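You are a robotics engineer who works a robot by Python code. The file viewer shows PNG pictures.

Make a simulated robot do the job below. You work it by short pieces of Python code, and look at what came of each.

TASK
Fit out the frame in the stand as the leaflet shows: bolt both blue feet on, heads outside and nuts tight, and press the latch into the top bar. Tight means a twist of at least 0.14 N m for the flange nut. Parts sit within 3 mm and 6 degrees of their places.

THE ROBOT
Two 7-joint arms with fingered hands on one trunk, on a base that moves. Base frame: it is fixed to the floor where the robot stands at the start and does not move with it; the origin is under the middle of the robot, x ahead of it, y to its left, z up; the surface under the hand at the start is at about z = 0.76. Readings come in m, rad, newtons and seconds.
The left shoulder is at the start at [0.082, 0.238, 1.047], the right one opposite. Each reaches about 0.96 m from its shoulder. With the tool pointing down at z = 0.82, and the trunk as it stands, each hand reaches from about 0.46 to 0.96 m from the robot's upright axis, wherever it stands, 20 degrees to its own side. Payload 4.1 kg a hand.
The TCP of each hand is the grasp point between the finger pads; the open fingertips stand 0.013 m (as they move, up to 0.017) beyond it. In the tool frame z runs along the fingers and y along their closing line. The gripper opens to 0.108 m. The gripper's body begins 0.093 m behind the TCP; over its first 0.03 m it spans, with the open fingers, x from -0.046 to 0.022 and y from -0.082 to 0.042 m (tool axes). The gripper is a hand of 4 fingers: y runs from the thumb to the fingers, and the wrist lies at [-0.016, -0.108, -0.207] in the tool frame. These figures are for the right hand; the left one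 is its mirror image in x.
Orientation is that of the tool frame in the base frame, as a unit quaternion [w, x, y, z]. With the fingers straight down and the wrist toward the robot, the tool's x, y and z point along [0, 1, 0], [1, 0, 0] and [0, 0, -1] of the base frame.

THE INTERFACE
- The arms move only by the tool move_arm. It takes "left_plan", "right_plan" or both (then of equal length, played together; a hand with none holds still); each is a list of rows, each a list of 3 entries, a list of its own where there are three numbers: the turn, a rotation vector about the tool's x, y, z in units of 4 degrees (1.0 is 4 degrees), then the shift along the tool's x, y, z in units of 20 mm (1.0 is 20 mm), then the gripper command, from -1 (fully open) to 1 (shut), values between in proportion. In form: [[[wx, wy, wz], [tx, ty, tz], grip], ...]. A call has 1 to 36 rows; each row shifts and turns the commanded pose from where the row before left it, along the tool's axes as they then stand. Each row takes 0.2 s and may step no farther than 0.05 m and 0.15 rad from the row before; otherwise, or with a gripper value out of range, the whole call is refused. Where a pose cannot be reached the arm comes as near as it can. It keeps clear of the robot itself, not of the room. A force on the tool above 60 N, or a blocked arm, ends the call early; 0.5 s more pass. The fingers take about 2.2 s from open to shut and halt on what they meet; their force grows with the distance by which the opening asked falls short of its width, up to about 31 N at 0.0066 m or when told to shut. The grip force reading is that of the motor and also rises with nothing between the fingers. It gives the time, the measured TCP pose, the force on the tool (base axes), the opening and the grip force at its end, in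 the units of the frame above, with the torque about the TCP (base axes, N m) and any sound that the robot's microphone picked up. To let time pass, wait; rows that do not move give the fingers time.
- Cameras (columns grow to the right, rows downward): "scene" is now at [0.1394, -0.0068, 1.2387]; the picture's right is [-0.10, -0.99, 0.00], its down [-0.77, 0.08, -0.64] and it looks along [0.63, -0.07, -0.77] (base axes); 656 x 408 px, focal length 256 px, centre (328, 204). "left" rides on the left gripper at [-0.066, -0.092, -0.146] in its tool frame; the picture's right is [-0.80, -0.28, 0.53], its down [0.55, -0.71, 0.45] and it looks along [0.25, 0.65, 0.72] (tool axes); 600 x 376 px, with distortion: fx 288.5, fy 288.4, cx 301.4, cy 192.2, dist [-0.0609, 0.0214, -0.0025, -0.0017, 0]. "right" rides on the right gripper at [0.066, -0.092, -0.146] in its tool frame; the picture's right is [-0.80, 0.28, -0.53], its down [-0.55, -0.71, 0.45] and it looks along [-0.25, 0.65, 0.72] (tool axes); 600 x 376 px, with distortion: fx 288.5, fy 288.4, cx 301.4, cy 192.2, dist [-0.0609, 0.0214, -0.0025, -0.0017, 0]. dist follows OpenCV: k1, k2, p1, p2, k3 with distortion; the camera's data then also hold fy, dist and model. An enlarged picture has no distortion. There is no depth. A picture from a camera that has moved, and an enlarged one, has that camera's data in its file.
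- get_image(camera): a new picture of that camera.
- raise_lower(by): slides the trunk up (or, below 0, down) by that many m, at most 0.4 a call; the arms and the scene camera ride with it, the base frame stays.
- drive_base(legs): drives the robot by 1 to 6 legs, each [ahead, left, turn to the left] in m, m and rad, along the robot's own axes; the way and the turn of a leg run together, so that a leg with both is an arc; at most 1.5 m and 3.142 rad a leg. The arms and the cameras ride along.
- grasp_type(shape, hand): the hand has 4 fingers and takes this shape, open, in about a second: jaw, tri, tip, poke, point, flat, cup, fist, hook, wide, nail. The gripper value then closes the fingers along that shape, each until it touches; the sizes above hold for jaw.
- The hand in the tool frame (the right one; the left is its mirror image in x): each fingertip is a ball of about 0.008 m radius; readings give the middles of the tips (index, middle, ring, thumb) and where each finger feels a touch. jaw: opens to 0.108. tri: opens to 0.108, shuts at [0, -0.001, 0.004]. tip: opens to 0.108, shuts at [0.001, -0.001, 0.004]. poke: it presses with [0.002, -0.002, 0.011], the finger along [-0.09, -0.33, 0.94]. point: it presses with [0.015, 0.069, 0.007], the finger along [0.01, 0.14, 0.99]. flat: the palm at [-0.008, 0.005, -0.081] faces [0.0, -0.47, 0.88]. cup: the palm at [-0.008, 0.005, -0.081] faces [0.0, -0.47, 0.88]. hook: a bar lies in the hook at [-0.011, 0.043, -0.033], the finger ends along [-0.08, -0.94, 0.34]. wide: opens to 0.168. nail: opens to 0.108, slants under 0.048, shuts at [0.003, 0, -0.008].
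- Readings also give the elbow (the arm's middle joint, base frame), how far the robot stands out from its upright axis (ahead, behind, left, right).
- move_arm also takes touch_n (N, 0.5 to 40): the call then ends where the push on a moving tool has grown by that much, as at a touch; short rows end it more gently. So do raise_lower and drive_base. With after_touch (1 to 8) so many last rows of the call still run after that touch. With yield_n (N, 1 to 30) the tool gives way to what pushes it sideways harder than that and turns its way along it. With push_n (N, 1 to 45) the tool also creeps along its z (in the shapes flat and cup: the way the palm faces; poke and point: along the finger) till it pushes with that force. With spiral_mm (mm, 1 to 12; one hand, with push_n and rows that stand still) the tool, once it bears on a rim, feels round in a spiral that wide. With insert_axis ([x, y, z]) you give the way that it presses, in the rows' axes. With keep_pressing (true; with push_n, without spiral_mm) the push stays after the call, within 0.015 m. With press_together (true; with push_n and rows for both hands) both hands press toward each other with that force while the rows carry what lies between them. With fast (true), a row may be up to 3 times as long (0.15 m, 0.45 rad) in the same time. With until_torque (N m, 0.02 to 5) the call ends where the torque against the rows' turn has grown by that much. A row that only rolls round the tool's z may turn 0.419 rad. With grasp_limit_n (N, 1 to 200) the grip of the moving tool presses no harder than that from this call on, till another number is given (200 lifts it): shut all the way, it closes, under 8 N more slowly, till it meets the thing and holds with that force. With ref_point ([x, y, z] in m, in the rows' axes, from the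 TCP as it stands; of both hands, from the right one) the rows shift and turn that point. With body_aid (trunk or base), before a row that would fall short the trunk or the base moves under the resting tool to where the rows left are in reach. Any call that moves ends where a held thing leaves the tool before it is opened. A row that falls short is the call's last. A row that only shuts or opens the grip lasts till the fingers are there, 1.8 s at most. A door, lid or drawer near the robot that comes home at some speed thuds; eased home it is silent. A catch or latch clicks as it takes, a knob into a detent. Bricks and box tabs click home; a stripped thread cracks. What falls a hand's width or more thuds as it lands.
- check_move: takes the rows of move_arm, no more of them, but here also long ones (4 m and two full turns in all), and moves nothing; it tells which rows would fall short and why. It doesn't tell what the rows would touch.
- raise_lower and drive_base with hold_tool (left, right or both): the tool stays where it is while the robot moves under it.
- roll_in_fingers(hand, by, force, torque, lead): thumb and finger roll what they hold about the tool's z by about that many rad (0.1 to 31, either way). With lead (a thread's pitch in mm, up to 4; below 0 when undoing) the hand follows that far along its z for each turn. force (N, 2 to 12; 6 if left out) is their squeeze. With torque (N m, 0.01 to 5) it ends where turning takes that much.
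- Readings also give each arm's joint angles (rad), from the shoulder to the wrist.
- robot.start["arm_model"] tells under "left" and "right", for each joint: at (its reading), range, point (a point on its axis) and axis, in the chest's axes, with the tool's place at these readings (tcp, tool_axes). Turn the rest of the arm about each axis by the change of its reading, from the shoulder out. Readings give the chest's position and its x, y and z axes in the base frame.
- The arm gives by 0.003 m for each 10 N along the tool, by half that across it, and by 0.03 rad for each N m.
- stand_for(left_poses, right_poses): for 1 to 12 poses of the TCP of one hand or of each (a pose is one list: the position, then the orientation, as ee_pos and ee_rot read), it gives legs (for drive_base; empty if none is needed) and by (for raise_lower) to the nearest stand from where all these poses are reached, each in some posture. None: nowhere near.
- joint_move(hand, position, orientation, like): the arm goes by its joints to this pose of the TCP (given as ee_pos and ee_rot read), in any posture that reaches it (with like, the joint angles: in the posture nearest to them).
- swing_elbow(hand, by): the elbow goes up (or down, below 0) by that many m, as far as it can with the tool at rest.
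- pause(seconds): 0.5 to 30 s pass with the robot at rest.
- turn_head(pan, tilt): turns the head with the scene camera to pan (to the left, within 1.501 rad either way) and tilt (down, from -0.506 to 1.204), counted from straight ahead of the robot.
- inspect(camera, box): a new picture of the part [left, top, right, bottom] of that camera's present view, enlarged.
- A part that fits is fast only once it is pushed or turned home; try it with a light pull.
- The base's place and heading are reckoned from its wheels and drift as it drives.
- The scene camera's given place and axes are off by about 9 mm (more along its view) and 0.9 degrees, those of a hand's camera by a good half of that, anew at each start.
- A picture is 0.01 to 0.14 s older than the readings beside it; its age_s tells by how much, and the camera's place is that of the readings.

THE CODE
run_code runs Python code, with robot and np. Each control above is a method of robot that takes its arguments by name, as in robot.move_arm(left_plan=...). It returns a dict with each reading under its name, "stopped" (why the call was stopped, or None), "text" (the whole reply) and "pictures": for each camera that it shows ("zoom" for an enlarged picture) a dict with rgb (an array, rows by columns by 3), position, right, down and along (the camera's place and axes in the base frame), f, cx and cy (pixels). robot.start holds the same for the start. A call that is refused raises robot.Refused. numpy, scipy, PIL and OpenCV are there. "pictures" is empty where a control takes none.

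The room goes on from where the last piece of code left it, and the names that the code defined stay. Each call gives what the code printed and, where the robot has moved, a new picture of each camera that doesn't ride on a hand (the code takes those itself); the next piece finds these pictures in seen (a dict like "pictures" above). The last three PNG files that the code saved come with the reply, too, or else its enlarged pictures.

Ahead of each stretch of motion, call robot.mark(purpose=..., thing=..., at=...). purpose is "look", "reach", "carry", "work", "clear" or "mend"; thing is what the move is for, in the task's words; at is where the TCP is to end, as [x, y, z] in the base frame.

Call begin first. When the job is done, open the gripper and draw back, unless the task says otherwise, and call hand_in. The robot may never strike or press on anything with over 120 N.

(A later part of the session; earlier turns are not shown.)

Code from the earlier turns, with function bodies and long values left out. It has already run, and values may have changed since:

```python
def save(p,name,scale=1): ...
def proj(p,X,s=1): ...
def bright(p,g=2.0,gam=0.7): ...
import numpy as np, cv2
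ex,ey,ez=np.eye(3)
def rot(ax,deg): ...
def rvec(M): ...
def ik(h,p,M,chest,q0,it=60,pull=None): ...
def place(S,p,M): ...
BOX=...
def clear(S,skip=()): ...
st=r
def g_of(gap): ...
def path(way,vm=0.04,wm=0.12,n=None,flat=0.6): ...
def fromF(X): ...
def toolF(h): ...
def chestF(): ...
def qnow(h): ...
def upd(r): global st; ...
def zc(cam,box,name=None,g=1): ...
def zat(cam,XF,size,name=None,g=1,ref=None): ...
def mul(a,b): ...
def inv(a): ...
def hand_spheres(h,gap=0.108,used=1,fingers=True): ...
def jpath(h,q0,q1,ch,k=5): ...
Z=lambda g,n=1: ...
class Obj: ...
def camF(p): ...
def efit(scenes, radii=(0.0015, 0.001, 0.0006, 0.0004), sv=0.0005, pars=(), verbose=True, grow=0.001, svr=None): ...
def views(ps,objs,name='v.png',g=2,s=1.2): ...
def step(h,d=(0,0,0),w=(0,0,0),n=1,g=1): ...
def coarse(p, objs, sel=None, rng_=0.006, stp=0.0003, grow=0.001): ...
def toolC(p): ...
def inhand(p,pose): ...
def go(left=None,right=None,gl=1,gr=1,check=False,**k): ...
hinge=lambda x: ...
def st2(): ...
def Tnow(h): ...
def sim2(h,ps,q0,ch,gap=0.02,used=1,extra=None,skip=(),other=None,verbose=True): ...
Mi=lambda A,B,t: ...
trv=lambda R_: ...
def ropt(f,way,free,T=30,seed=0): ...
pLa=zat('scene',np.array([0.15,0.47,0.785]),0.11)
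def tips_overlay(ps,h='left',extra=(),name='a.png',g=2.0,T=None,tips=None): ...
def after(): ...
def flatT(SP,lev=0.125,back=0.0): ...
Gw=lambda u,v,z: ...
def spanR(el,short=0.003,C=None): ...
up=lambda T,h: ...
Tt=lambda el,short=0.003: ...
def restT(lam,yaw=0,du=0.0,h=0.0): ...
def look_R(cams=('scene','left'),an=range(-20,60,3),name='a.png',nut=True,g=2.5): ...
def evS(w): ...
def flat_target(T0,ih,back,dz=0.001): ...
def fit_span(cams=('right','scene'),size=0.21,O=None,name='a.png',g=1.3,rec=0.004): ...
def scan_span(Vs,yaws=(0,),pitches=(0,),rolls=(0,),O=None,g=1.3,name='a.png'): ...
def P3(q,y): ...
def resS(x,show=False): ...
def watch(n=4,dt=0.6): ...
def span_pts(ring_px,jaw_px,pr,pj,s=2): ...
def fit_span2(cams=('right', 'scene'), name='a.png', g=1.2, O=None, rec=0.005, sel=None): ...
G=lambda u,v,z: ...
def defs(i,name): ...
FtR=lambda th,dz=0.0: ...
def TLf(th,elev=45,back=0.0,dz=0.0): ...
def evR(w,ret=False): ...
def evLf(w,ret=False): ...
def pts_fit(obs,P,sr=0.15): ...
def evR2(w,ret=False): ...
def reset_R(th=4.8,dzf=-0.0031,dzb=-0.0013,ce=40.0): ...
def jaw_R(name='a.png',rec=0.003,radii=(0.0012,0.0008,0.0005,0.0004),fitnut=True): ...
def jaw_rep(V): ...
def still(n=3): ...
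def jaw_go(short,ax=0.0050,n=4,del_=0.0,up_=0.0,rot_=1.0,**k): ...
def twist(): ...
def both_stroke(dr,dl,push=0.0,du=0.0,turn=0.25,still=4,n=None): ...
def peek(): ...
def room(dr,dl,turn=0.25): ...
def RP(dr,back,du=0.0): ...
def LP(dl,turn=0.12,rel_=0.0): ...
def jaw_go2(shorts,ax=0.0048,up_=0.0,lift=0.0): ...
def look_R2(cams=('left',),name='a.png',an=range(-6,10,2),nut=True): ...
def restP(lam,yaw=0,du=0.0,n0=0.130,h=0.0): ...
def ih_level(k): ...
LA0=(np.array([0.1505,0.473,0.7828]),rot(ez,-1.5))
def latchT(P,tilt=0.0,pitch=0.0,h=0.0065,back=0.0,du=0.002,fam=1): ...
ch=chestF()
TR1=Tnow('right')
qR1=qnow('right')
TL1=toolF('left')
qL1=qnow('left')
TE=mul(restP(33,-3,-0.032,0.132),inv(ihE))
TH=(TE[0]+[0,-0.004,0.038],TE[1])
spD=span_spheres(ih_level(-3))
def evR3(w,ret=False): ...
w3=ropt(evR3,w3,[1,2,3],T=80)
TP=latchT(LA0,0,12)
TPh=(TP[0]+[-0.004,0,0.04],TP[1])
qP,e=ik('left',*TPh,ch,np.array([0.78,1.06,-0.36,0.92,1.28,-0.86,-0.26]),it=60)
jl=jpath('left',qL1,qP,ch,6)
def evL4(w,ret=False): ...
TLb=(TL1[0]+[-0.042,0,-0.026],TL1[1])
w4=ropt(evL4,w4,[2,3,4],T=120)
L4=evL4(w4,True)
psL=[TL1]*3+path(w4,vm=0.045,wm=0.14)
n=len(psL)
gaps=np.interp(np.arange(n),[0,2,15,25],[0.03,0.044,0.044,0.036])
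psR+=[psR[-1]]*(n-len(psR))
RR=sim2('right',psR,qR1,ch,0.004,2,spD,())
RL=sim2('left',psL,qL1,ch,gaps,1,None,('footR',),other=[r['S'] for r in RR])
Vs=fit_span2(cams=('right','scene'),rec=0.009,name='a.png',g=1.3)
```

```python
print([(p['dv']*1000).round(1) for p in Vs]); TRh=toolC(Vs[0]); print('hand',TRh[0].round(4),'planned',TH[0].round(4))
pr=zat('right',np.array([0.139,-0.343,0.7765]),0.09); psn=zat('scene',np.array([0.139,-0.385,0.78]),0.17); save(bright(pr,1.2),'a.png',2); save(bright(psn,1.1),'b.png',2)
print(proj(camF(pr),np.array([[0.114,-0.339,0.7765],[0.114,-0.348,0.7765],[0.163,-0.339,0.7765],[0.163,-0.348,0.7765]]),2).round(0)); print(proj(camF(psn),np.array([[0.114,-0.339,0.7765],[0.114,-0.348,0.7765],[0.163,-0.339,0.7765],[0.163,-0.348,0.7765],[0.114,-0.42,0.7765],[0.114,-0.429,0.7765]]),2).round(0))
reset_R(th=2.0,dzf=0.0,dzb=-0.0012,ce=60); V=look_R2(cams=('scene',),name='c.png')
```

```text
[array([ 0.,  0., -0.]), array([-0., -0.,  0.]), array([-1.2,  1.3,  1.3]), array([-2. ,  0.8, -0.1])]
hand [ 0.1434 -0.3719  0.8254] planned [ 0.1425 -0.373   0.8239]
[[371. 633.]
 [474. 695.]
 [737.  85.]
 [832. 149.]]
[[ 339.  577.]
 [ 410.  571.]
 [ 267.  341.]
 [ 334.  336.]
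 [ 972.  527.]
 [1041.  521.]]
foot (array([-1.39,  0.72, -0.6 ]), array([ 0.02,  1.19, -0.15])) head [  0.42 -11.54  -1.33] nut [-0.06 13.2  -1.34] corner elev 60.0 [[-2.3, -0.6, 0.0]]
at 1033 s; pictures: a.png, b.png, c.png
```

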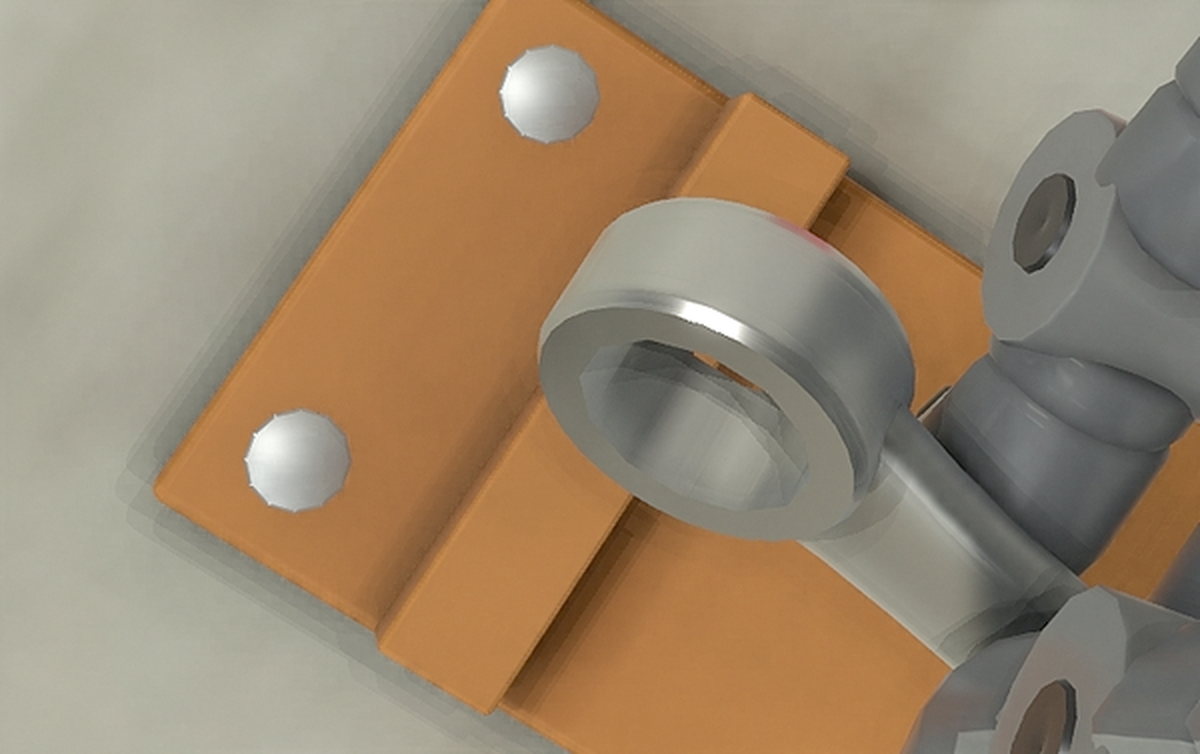

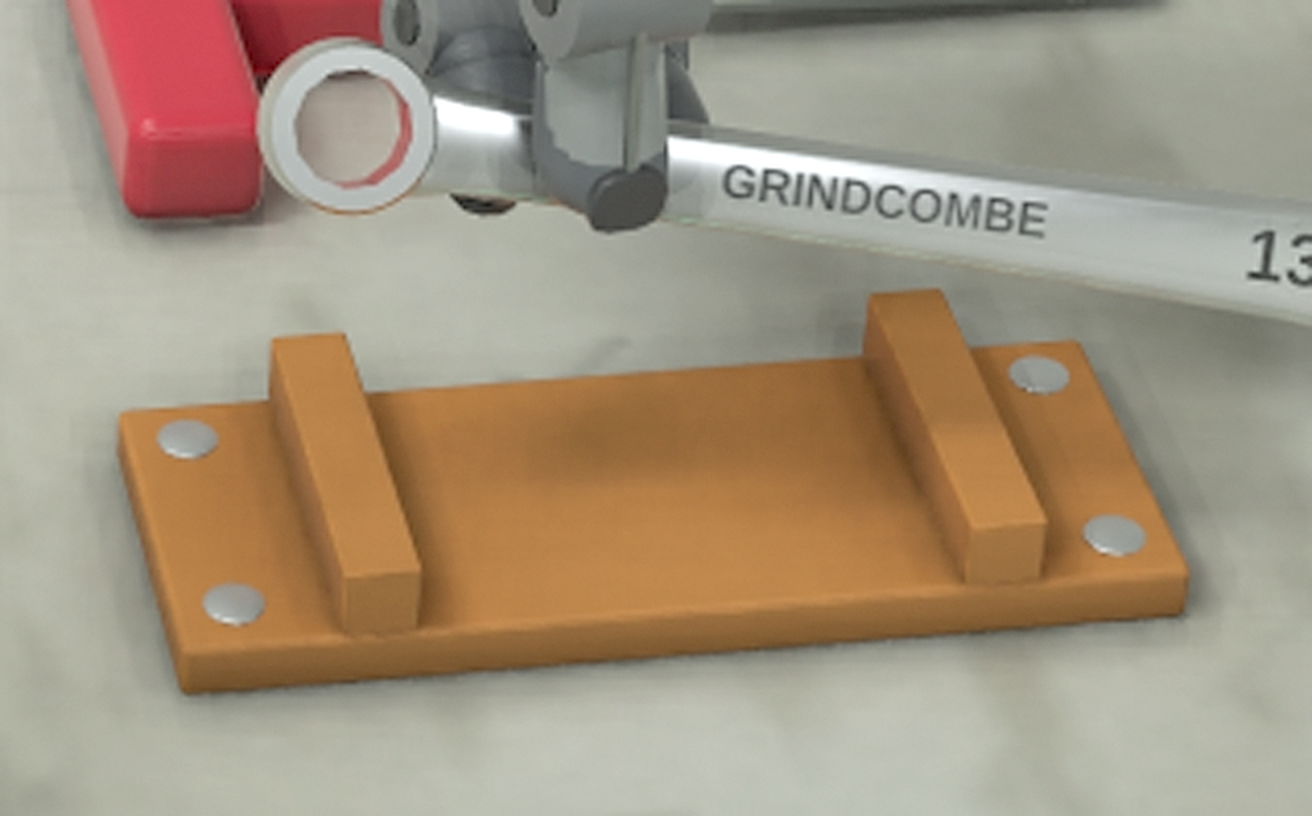

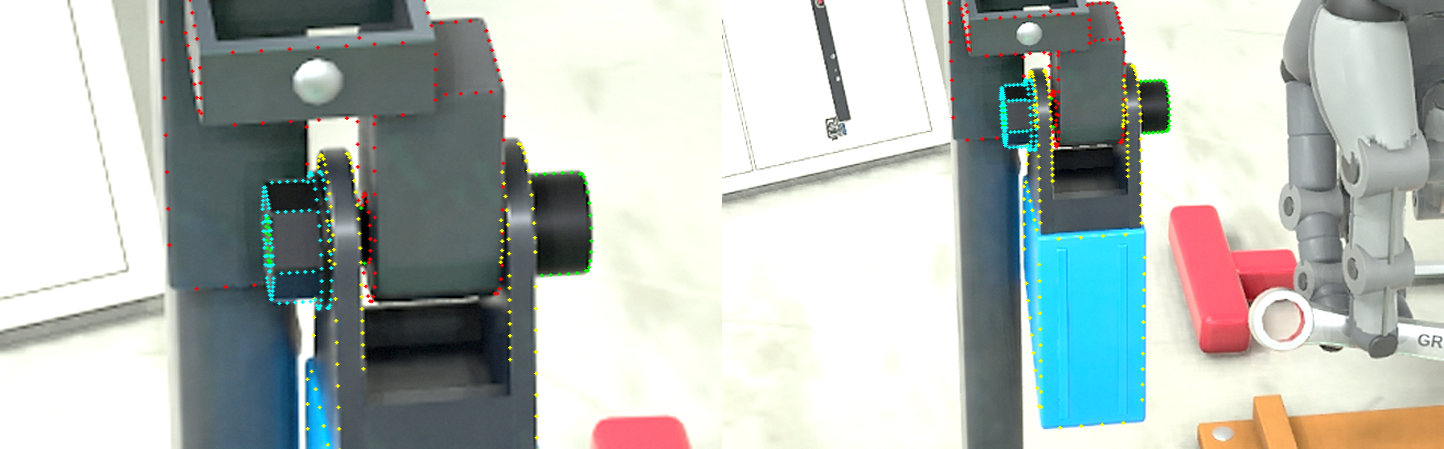

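```python
r=upd(robot.move_arm(right_plan=step('right',(-0.002,0.0015,-0.022),n=4,g=1)+step('right',(0,0,-0.004),n=1,g=1))); st2()
r=upd(robot.move_arm(right_plan=step('right',(0,0,-0.0125),n=7,g=1),touch_n=3)); st2(); print(st['right_fingertips'],Tnow('right')[0].round(4))
pr=zat('right',np.array([0.135,-0.38,0.78]),0.2); psn=zat('scene',np.array([0.135,-0.41,0.78]),0.21); save(bright(pr,1.2),'a.png',2); save(bright(psn,1.1),'b.png',2)
```

```text
left gap 0.0361 grip 0.0 F [ 0.1 -1.1 -0.2] T [-0.003  0.01   0.   ] touch None
right gap 0.0 grip 12.9 F [ 0.2  0.3 -0.9] T [ 0.028 -0.023  0.   ] touch [[0.0102, 0.0009, 0.0036], [-0.0085, 0.0008, 0.0042], None, [0.0005, -0.0038, 0.0041]]
1034.5 None []
left gap 0.0361 grip 0.0 F [ 0.3  0.3 -0.7] T [ 0.029  0.009 -0.04 ] touch None
right gap 0.0008 grip 12.1 F [-0.4  0.4  0.5] T [-0.016 -0.015 -0.02 ] touch [[0.01, 0.002, 0.0039], [-0.0077, -0.0011, 0.003], None, [0.0001, -0.0045, 0.0039]]
1036.4 stopped in row 7 (right hand): the force on the tool changed by as much as was asked; the commanded pose now lies on the row's line, as far along as the tool got []
[[0.0095, 0.0062, 0.0045], [-0.009, 0.004, 0.0027], [-0.0268, -0.0048, -0.0703], [0.0012, -0.0104, 0.0027]] [ 0.1423 -0.3708  0.7915]
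at 1036 s; pictures: scene, a.png, b.png
```

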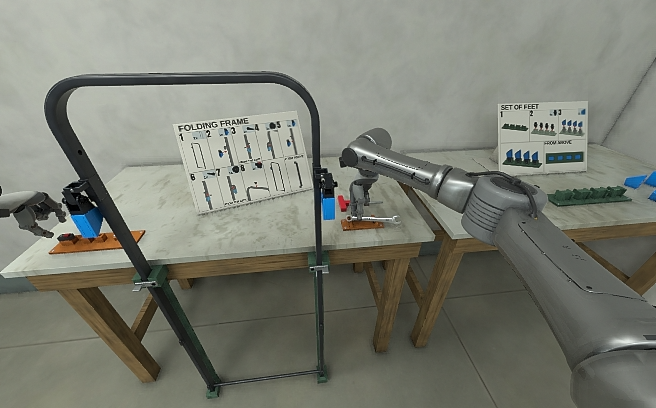

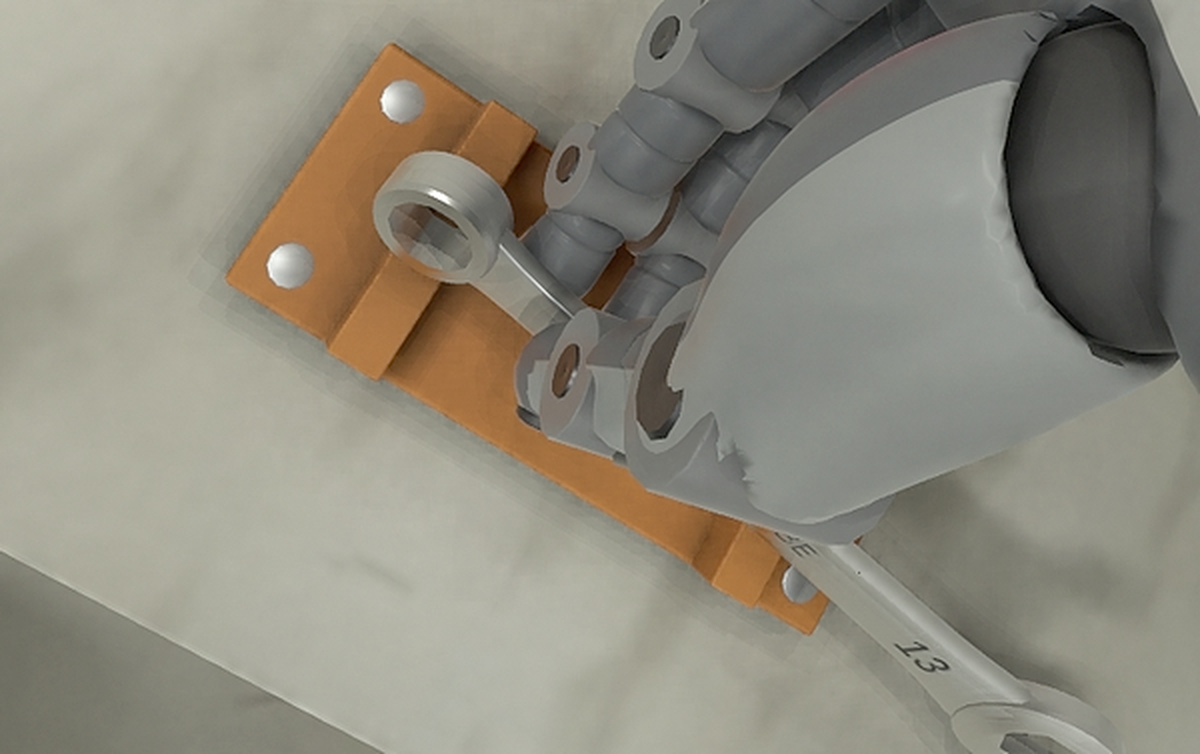

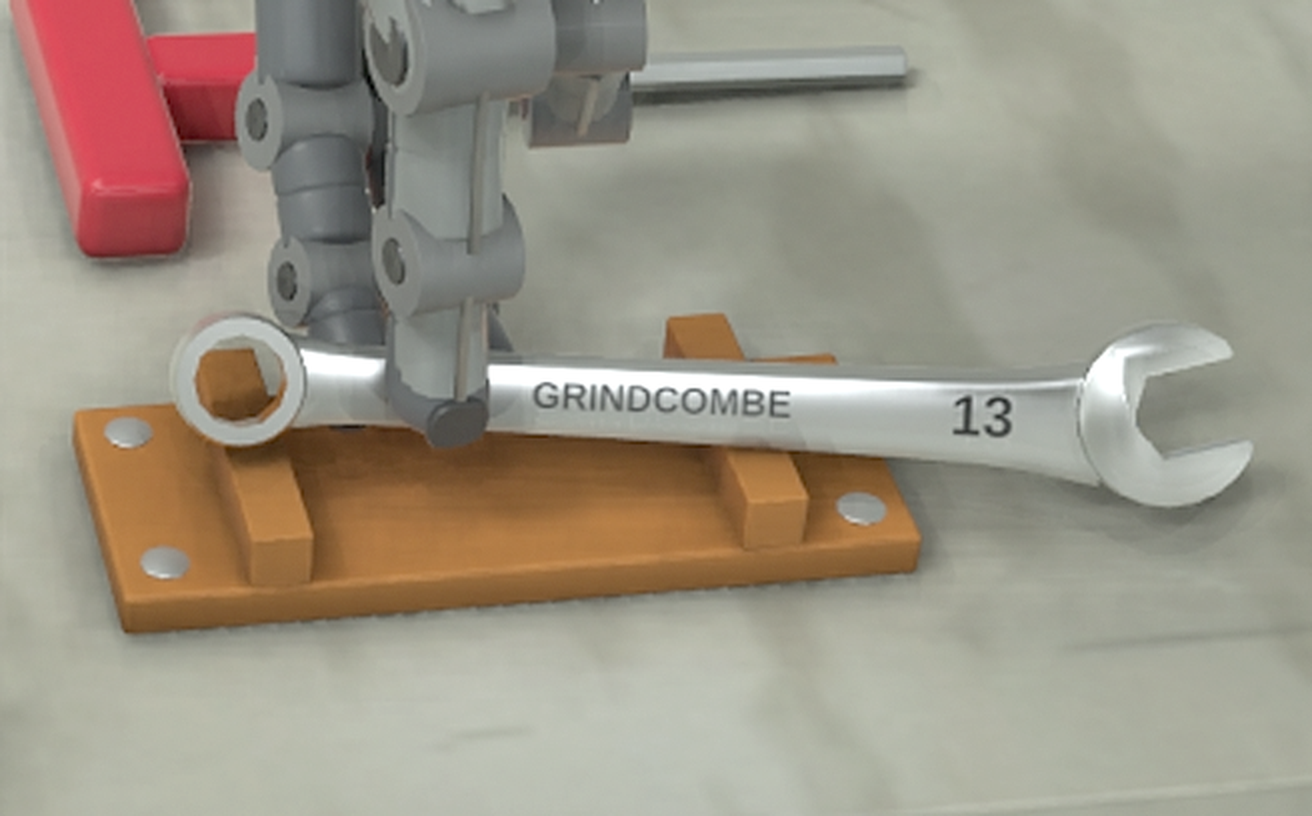

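```python
TRa=toolF('right'); up_=-TRa[1][:,2]; 
robot.mark(purpose='clear',thing='spanner',at=fromF(TRa[0]+up_*0.03).tolist())
rows=step('right',(0,0.003,-0.0012),n=2,g=1)+Z(g_of(0.009),1)+step('right',up_*0.001,g=g_of(0.015))+step('right',up_*0.002,g=g_of(0.021))+step('right',up_*0.003,g=g_of(0.026))+step('right',up_*0.010,n=2,g=g_of(0.028))+step('right',up_*0.010+[0,0,0.008],n=2,g=g_of(0.028))
r=upd(robot.move_arm(right_plan=rows)); st2()
pr=zat('right',np.array([0.135,-0.38,0.78]),0.2); psn=zat('scene',np.array([0.135,-0.41,0.78]),0.21); save(bright(pr,1.2),'a.png',2); save(bright(psn,1.1),'b.png',2)
```

```text
left gap 0.0361 grip 0.1 F [ 0.1 -0.1 -0.4] T [ 0.018 -0.026  0.01 ] touch None
right gap 0.0289 grip 0.0 F [-0.5  0.3  0.2] T [-0.016 -0.015  0.01 ] touch None
1039.4 None []
at 1039 s; pictures: scene, a.png, b.png
```

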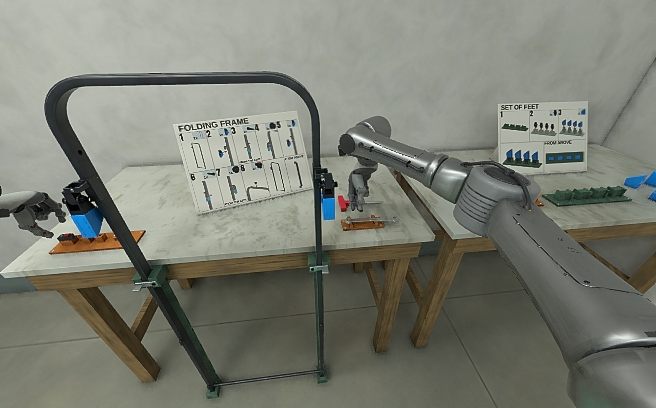

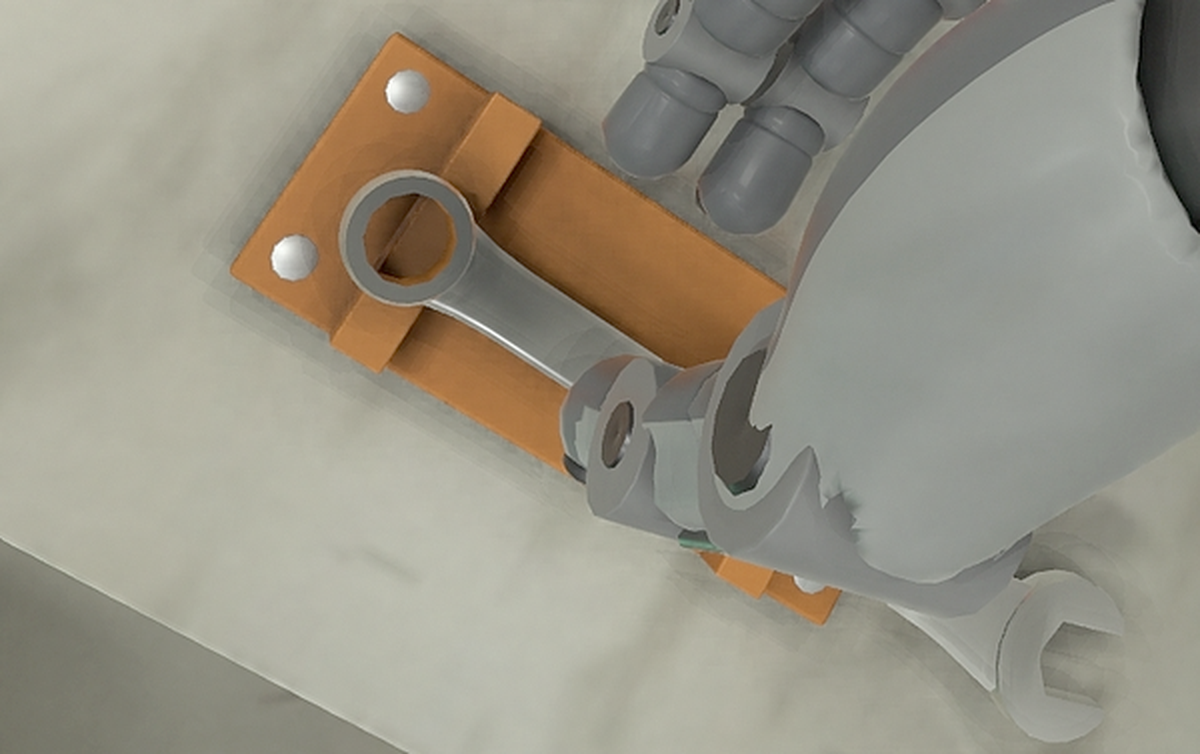

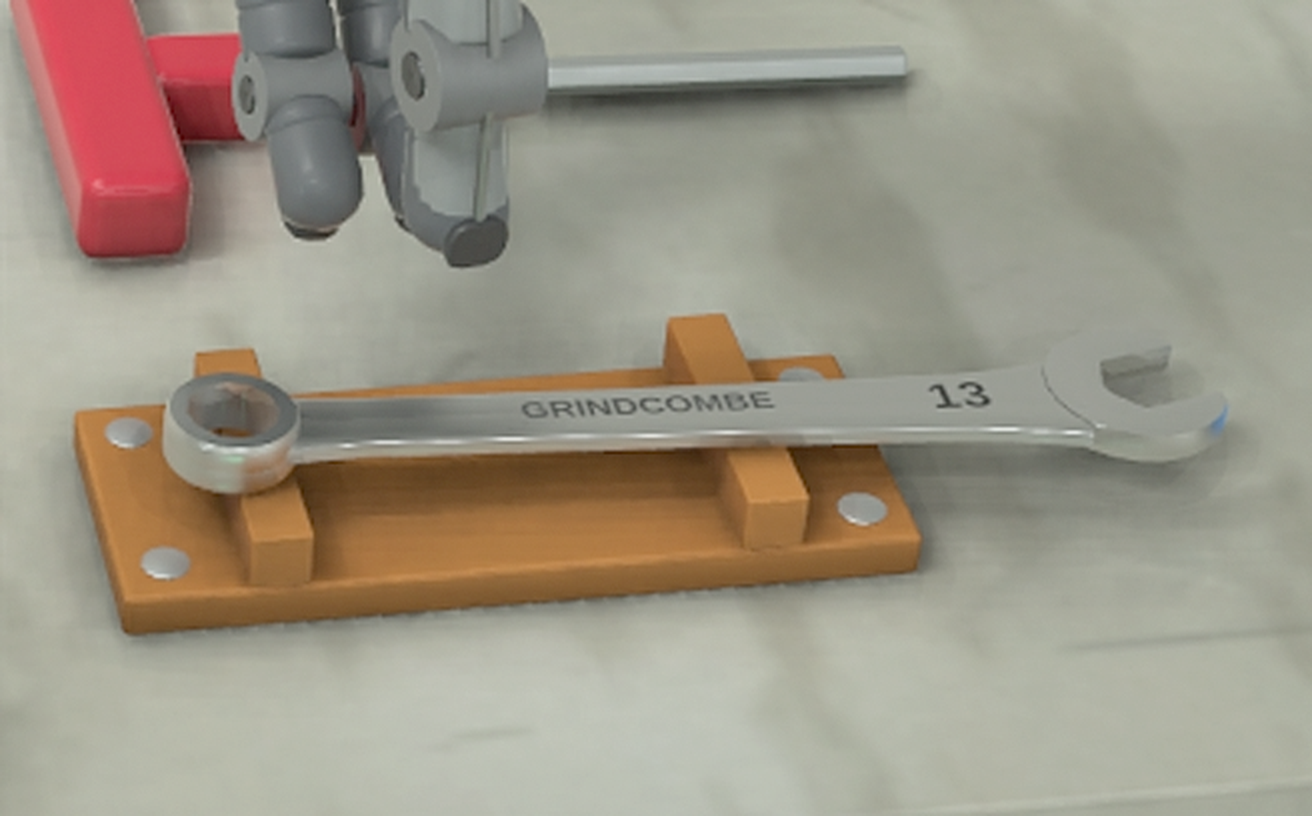

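```python
BOX['span']=([0.11,-0.505,0.765],[0.15,-0.325,0.787])
pl=zat('left',LA0[0]+[0,0,0.004],0.085); psn=zat('scene',LA0[0]+[0,0,0.015],0.13); save(bright(pl,1.6),'a.png',2); save(bright(psn,1.5),'b.png',2)
pz2=zc('scene',[262,140,316,204]); save(bright(pz2,1.3),'c.png',2); print(toolC(pl)[0].round(4),st['left_fingertips'])
```

```text
[0.1463 0.475  0.8326] [[0.0007, 0.0257, 0.0038], [0.009, -0.0041, -0.051], [0.0273, -0.0079, -0.0597], [0.002, -0.026, 0.003]]
at 1039 s; pictures: a.png, b.png, c.png
```

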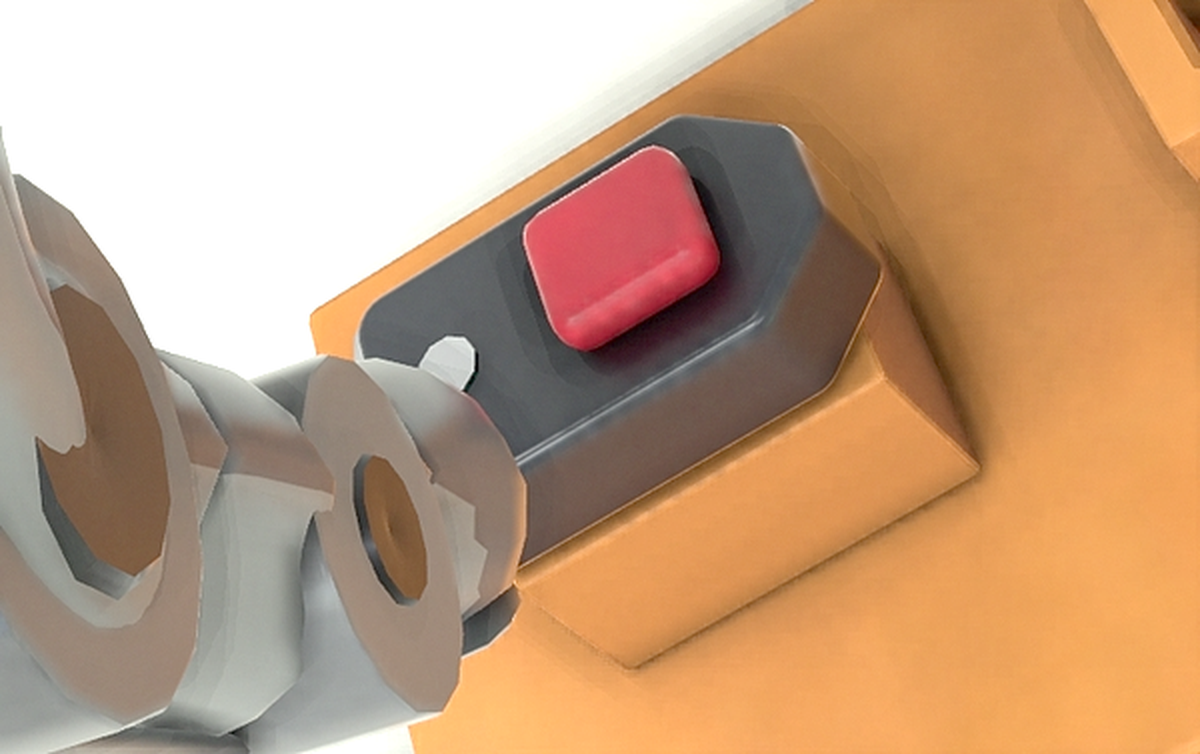

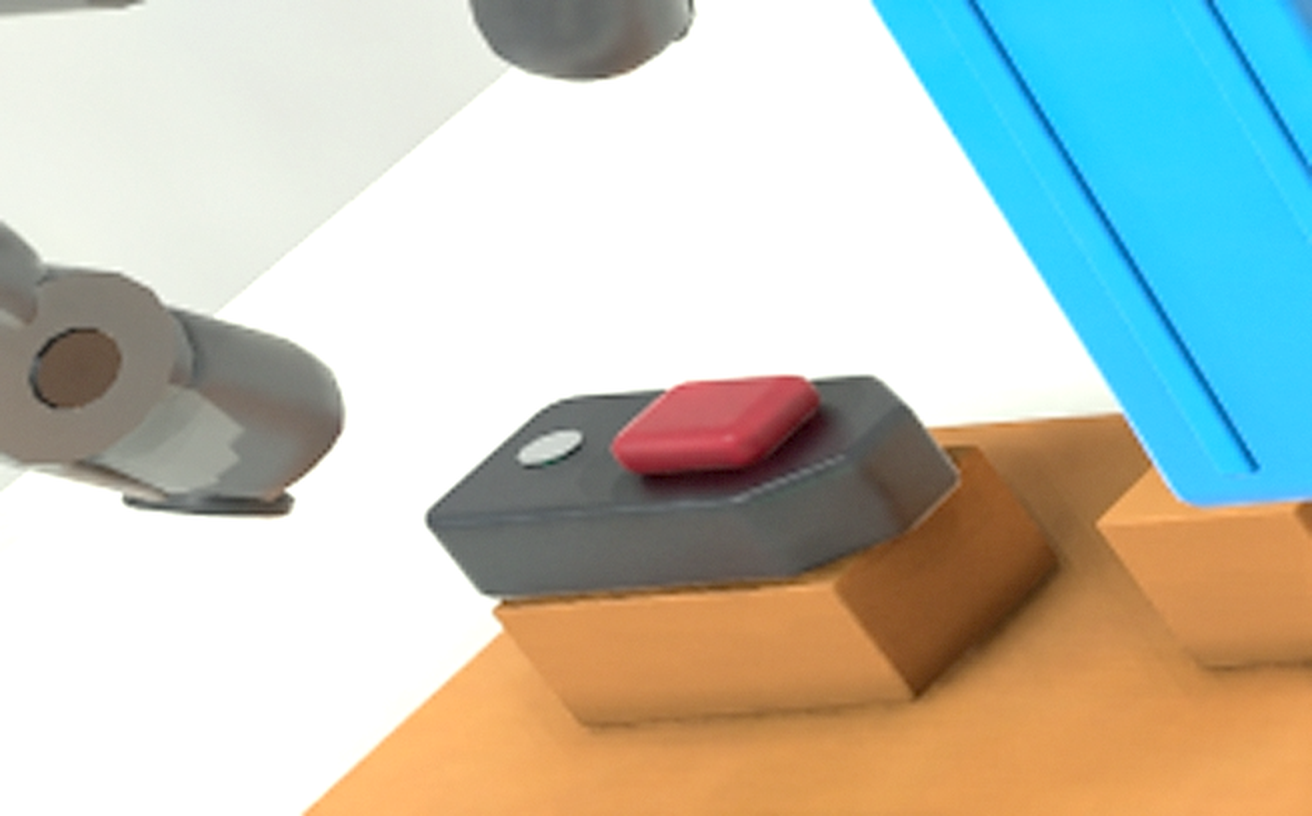

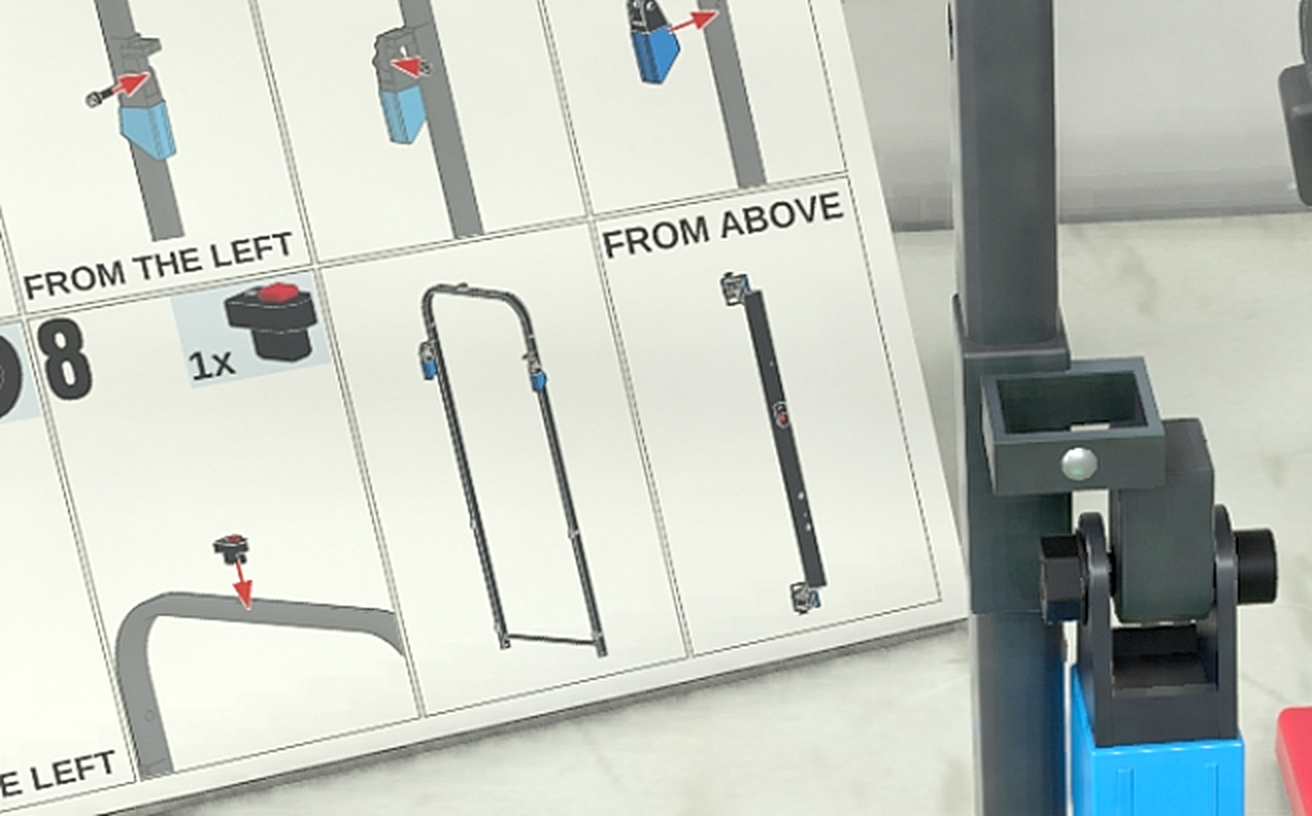

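```python
class Latch:   # origin: underside of the body; axes n,u,z
    par=dict(a=17.0,b=12.0,c=19.5,w=9.5,w2=4.0,H=10.0,sl=10.5,sw=5.0,sh=13.0,so=0.0)
    stem=False
    def poly(s,v): return np.array([[-v['w'],v['a']],[-v['w'],-v['b']],[-v['w2'],-v['c']],[v['w2'],-v['c']],[v['w'],-v['b']],[v['w'],v['a']]])
    def edges(s,cam,v=None):
        v={k:x/1000 for k,x in (v or s.par).items()}; P=s.poly(v); E=[]
        def sg(a,b,n,m=0.0015):
            a=np.array(a,float); b=np.array(b,float); L=np.linalg.norm(b-a); t=(b-a)/L; u=np.linspace(m,L-m,n)[:,None]; E.append((a+t*u,np.tile(t,(n,1))))
        for i in range(6):
            a,b=P[i],P[(i+1)%6]; n=[12,4,3,4,12,8][i]
            for z in (0,v['H']): sg([*a,z],[*b,z],n)
            sg([*a,0],[*a,v['H']],4)
        if s.stem:
            Q=np.array([[-v['sw'],v['so']+v['sl']],[-v['sw'],v['so']-v['sl']],[v['sw'],v['so']-v['sl']],[v['sw'],v['so']+v['sl']]])
            for i in range(4): sg([*Q[i],-v['sh']],[*Q[(i+1)%4],-v['sh']],[8,4,8,4][i]); sg([*Q[i],-v['sh']+0.002],[*Q[i],0],5)
        X=np.vstack([e[0] for e in E]); return X,np.vstack([e[1] for e in E]),np.ones(len(X))
    def inside(s,X):
        v={k:x/1000 for k,x in s.par.items()}; k=0.0003; wid=np.interp(X[:,1],[-v['c'],-v['b']],[v['w2'],v['w']])
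        m=(abs(X[:,0])<wid-k)&(X[:,1]<v['a']-k)&(X[:,1]>-v['c']+k)&(X[:,2]>k)&(X[:,2]<v['H']-k)
        m|=(abs(X[:,0])<0.006)&(abs(X[:,1]+0.0045)<0.0065)&(X[:,2]>0.005)&(X[:,2]<v['H']+0.003)
        if s.stem: m|=(abs(X[:,0])<v['sw']-k)&(abs(X[:,1]-v['so'])<v['sl']-k)&(X[:,2]>-v['sh']+k)&(X[:,2]<0.001)
        return m
oT=Obj(Latch(),(LA0[0].copy(),LA0[1].copy()),col=(0,255,0)); oT.sp=0.002; oT.sr=0.04
VT=[pl,psn,pLa]
for p in VT: p['sv']=0.002; p.pop('dv',None); p['dv0']=np.zeros(3); p['dv0'],sc=coarse(p,[oT],[oT],rng_=0.005); print(p['dv0']*1000,sc)
efit([(VT,[oT])],grow=-0.003,radii=(0.0012,0.0008,0.0005),pars=[(Latch,['b','c','w','w2','H'])]); views(VT,[oT],'a.png',g=1.5,s=1.1)
ih=inhand(pl,oT.pose); print(oT.pose[1].round(3),'in hand',(ih[0]*1000).round(1),ih[1].round(3))
```

```text
[ 0.6116 -2.6977 -0.2798] 0.6514823438419457
[-0.068  -0.0924 -0.0827] 0.6444168388840487
[-0.1601  0.5243 -0.3309] 0.7362149627308753
Latch pos [0.1505 0.4725 0.7823] d [ 0.03 -0.46 -0.51] rot [-0.83 -0.52  0.93] +- [0.38 0.63 0.43] n [65, 70, 71]
views [[0.83, -1.9, -0.44], [-0.03, 0.5, 0.02], [-0.77, 0.94, -0.08]] {'b': 12.65, 'c': 19.57, 'w': 9.45, 'w2': 3.67, 'H': 10.7}
[[ 1.     0.01  -0.009]
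 [-0.01   1.     0.014]
 [ 0.009 -0.014  1.   ]] in hand [-4.2 -5.9 50.7] [[ 0.018  1.     0.013]
 [ 0.978 -0.02   0.205]
 [ 0.206  0.009 -0.979]]
at 1039 s; pictures: a.png
```

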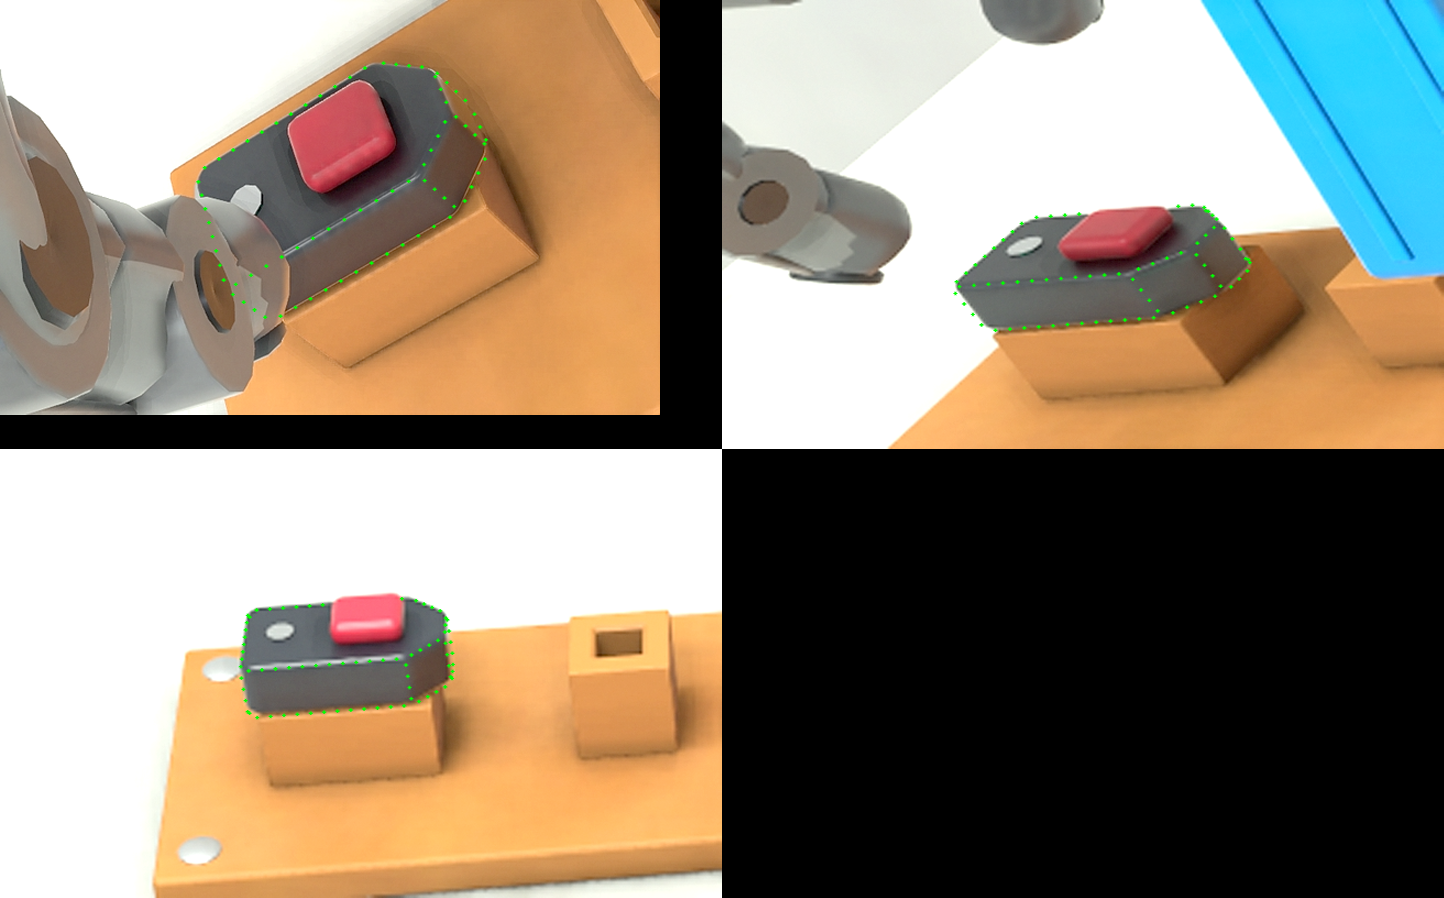

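```python
ch=chestF(); TL1=toolC(pl); LAh=mul(TL1,ih); LAh=(LAh[0],rot(ez,np.degrees(np.arctan2(LAh[1][1,0],LAh[1][0,0])))); TG=latchT(LAh,0,4,h=0.0072,du=0.0)
TR1=toolF('right'); qR1=qnow('right'); qL1=qnow('left')
TRw=(np.array([-0.09,-0.47,0.90]),Mi(TR1[1],np.c_[ey,ex,-ez]@rot(ex,25),1.0)); print(TRw[1].round(2))
wr=[TR1,(np.array([0.135,-0.385,0.845]),Mi(TR1[1],TRw[1],0.15)),(np.array([0.03,-0.44,0.88]),Mi(TR1[1],TRw[1],0.6)),TRw]
psR=path(wr,vm=0.04,wm=0.12); n=len(psR); RR=sim2('right',psR,qR1,ch,0.028,2,None,()); print([round(float(r['ca'][0]),3) for r in RR],[round(float(r['ch'][0]),3) for r in RR])
wl=[TL1,(TG[0]+[0,0,0.022],Mi(TL1[1],TG[1],0.8)),TG]; psL=path(wl,n=n); RL=sim2('left',psL,qL1,ch,0.036,1,None,('latch',)); print(TG[0].round(4))
```

```text
[[ 0.    0.91 -0.42]
 [ 1.    0.    0.  ]
 [-0.   -0.42 -0.91]]
right n 9 err 0.0001 margin 0.32 arm (0.06, 'brR', 0) hand (0.025, 'span', 0) obj (9.0, '', 0) body 0.320 mutual 9.000 maxdq 0.20 q end [ 1.19  1.32 -0.93  2.19  1.53 -1.57  1.12]
[0.06, 0.066, 0.082, 0.104, 0.124, 0.148, 0.173, 0.185, 0.191] [0.025, 0.041, 0.054, 0.07, 0.087, 0.099, 0.117, 0.137, 0.146]
left n 9 err 0.0002 margin 0.70 arm (0.086, 'footL', 8) hand (0.012, 'tray', 8) obj (9.0, '', 0) body 0.351 mutual 9.000 maxdq 0.04 q end [ 0.93  0.98 -0.34  0.74  1.16 -1.04 -0.3 ]
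[0.1514 0.4701 0.7927]
at 1039 s; pictures: none, as the robot has not moved
```

```python
TRw=(np.array([-0.05,-0.47,0.89]),np.c_[ey,ex,-ez]@rot(ex,-15)); TRw=TRw if TRw[1][0,2]>0 else (TRw[0],np.c_[ey,ex,-ez]@rot(ex,15))
wr=[TR1,(np.array([0.137,-0.385,0.845]),Mi(TR1[1],TRw[1],0.12)),(np.array([0.06,-0.43,0.875]),Mi(TR1[1],TRw[1],0.55)),TRw]
psR=path(wr,vm=0.035,wm=0.11); n=len(psR); RR=sim2('right',psR,qR1,ch,0.028,2,None,()); print([round(float(r['ca'][0]),3) for r in RR])
assert min(r['ca'][0] for r in RR)>0.05 and min(r['m'] for r in RR)>0.15
psL=path(wl,n=n)
robot.mark(purpose='reach',thing='latch',at=fromF(TG[0]).tolist())
r=go(left=(TL1,psL),right=(TR1,psR),gl=[g_of(x) for x in np.linspace(0.036,0.032,n)],gr=g_of(0.028),check=True); st2(); print(st['left_fingertips'])
def look_latch(name='a.png',size=0.085,cams=('left','scene'),rng=0.005,g=1.5):
    V=[zat(k,oT.pose[0]+[0,0,0.002],size if k=='left' else size*1.3) for k in cams]
    for p in V: p['sv']=0.002; p['dv0']=np.zeros(3); p['dv0'],sc=coarse(p,[oT],[oT],rng_=rng,grow=-0.002)
    efit([(V,[oT])],grow=-0.002,radii=(0.001,0.0006,0.0004),verbose=False); views(V,[oT],name,g=g,s=1.15); ih=inhand(V[0],oT.pose)
    print('latch',oT.pose[0].round(4),np.degrees(rvec(oT.pose[1])).round(1),'in hand',(ih[0]*1000).round(1),'dv',[(p['dv']*1000).round(1).tolist() for p in V]); return V,ih
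oT.sp=0.0005; oT.sr=0.01; V,ih=look_latch(); print('planned',(mul(inv(TG),LAh)[0]*1000).round(1))
```

```text
right n 10 err 0.0002 margin 0.04 arm (0.056, 'brR', 0) hand (0.025, 'span', 0) obj (9.0, '', 0) body 0.301 mutual 9.000 maxdq 0.23 q end [ 0.89  1.44 -0.99  2.47  0.55 -1.23  1.44]
[0.056, 0.057, 0.071, 0.088, 0.109, 0.14, 0.159, 0.181, 0.204, 0.214]
Traceback (most recent call last):
  File "code408", line 4, in <module>
    assert min(r['ca'][0] for r in RR)>0.05 and min(r['m'] for r in RR)>0.15
           ^^^^^^^^^^^^^^^^^^^^^^^^^^^^^^^^^^^^^^^^^^^^^^^^^^^^^^^^^^^^^^^^^
AssertionError
at 1039 s; pictures: none, as the robot has not moved
```

```python
TRw=(np.array([0.02,-0.48,0.90]),np.c_[ey,ex,-ez]@rot(ex,3))
wr=[TR1,(np.array([0.139,-0.385,0.845]),Mi(TR1[1],TRw[1],0.12)),(np.array([0.09,-0.43,0.88]),Mi(TR1[1],TRw[1],0.55)),TRw]
psR=path(wr,n=10); n=len(psR); RR=sim2('right',psR,qR1,ch,0.028,2,None,()); print([round(float(r['ca'][0]),3) for r in RR])
assert min(r['ca'][0] for r in RR)>0.05 and min(r['m'] for r in RR)>0.25
psL=path(wl,n=n)
robot.mark(purpose='reach',thing='latch',at=fromF(TG[0]).tolist())
r=go(left=(TL1,psL),right=(TR1,psR),gl=[g_of(x) for x in np.linspace(0.036,0.032,n)],gr=g_of(0.028),check=True); st2(); print(st['left_fingertips'])
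def look_latch(name='a.png',size=0.085,cams=('left','scene'),rng=0.005,g=1.5):
    V=[zat(k,oT.pose[0]+[0,0,0.002],size if k=='left' else size*1.3) for k in cams]
    for p in V: p['sv']=0.002; p['dv0']=np.zeros(3); p['dv0'],sc=coarse(p,[oT],[oT],rng_=rng,grow=-0.002)
    efit([(V,[oT])],grow=-0.002,radii=(0.001,0.0006,0.0004),verbose=False); views(V,[oT],name,g=g,s=1.15); ih=inhand(V[0],oT.pose)
    print('latch',oT.pose[0].round(4),np.degrees(rvec(oT.pose[1])).round(1),'in hand',(ih[0]*1000).round(1),'dv',[(p['dv']*1000).round(1).tolist() for p in V]); return V,ih
oT.sp=0.0005; oT.sr=0.01; V,ih=look_latch(); print('planned',(mul(inv(TG),LAh)[0]*1000).round(1))
```

```text
right n 10 err 0.0000 margin 0.42 arm (0.059, 'brR', 0) hand (0.023, 'span', 0) obj (9.0, '', 0) body 0.319 mutual 9.000 maxdq 0.16 q end [ 1.14  1.28 -0.99  2.09  1.1  -1.32  1.1 ]
[0.059, 0.059, 0.067, 0.082, 0.099, 0.115, 0.134, 0.156, 0.175, 0.184]
every row is in reach
left gap 0.0327 grip 0.1 F [ 0.2 -0.  -1.3] T [-0.047  0.017 -0.04 ] touch None
right gap 0.0289 grip 0.1 F [-0.5  0.   0. ] T [-0.016 -0.015  0.01 ] touch None
1042.1 None []
[[0.0001, 0.024, 0.0042], [0.009, -0.0041, -0.051], [0.0273, -0.0079, -0.0597], [0.0018, -0.0256, 0.0024]]
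latch [0.1505 0.4725 0.7823] [-1.  -0.2 -0.3] in hand [ 0.3 -2.  11.1] dv [[-0.0, -1.7, -0.6], [-0.4, 0.3, 0.2]]
planned [ 0.5 -0.8 10.8]
at 1042 s; pictures: scene, a.png
```

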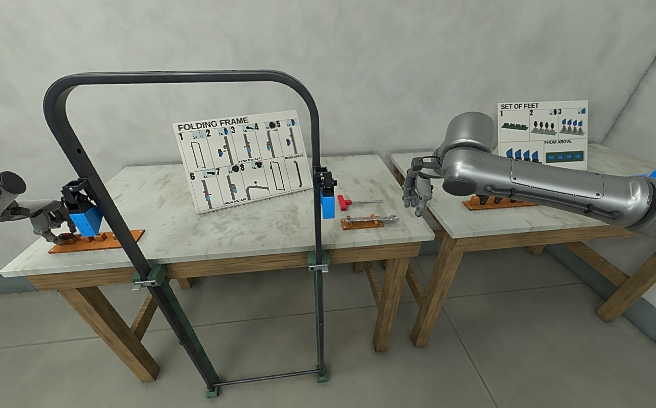

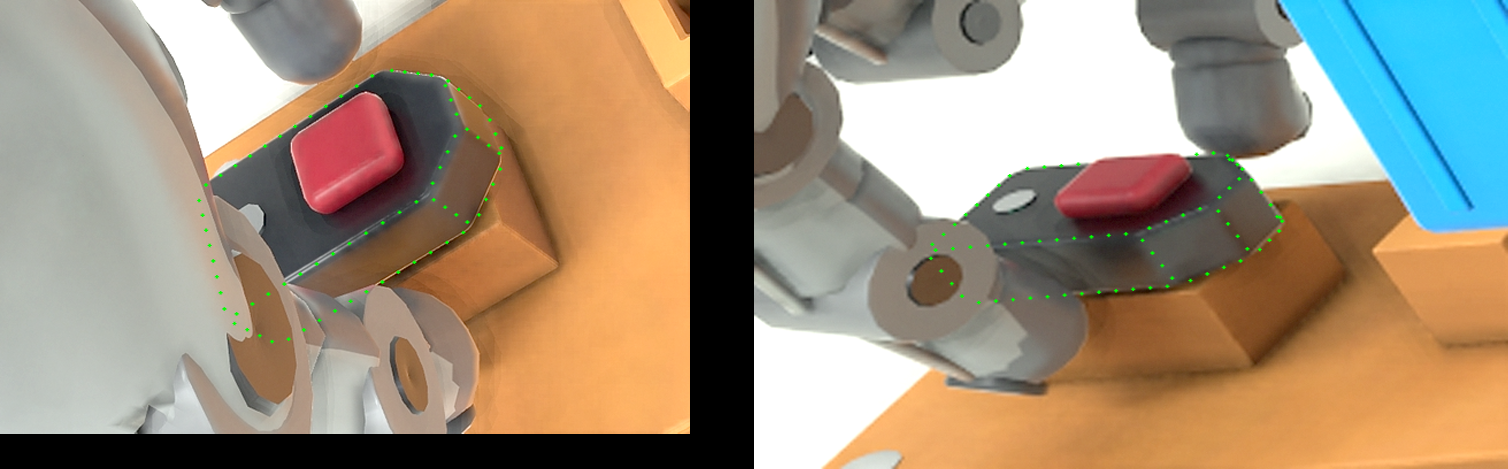

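```python
tips_overlay(V,'left',g=1.5); TLn=toolC(V[0]); print([(((TLn[0]+TLn[1]@np.array(t))-(oT.pose[0]+V[0]['dv']))*1000).round(1) for t in np.array(st['left_fingertips'])[[0,3]]])
```

```text
[array([25.5, -0.5,  8.6]), array([-24.1,   1.8,   7.1])]
at 1042 s; pictures: a.png
```

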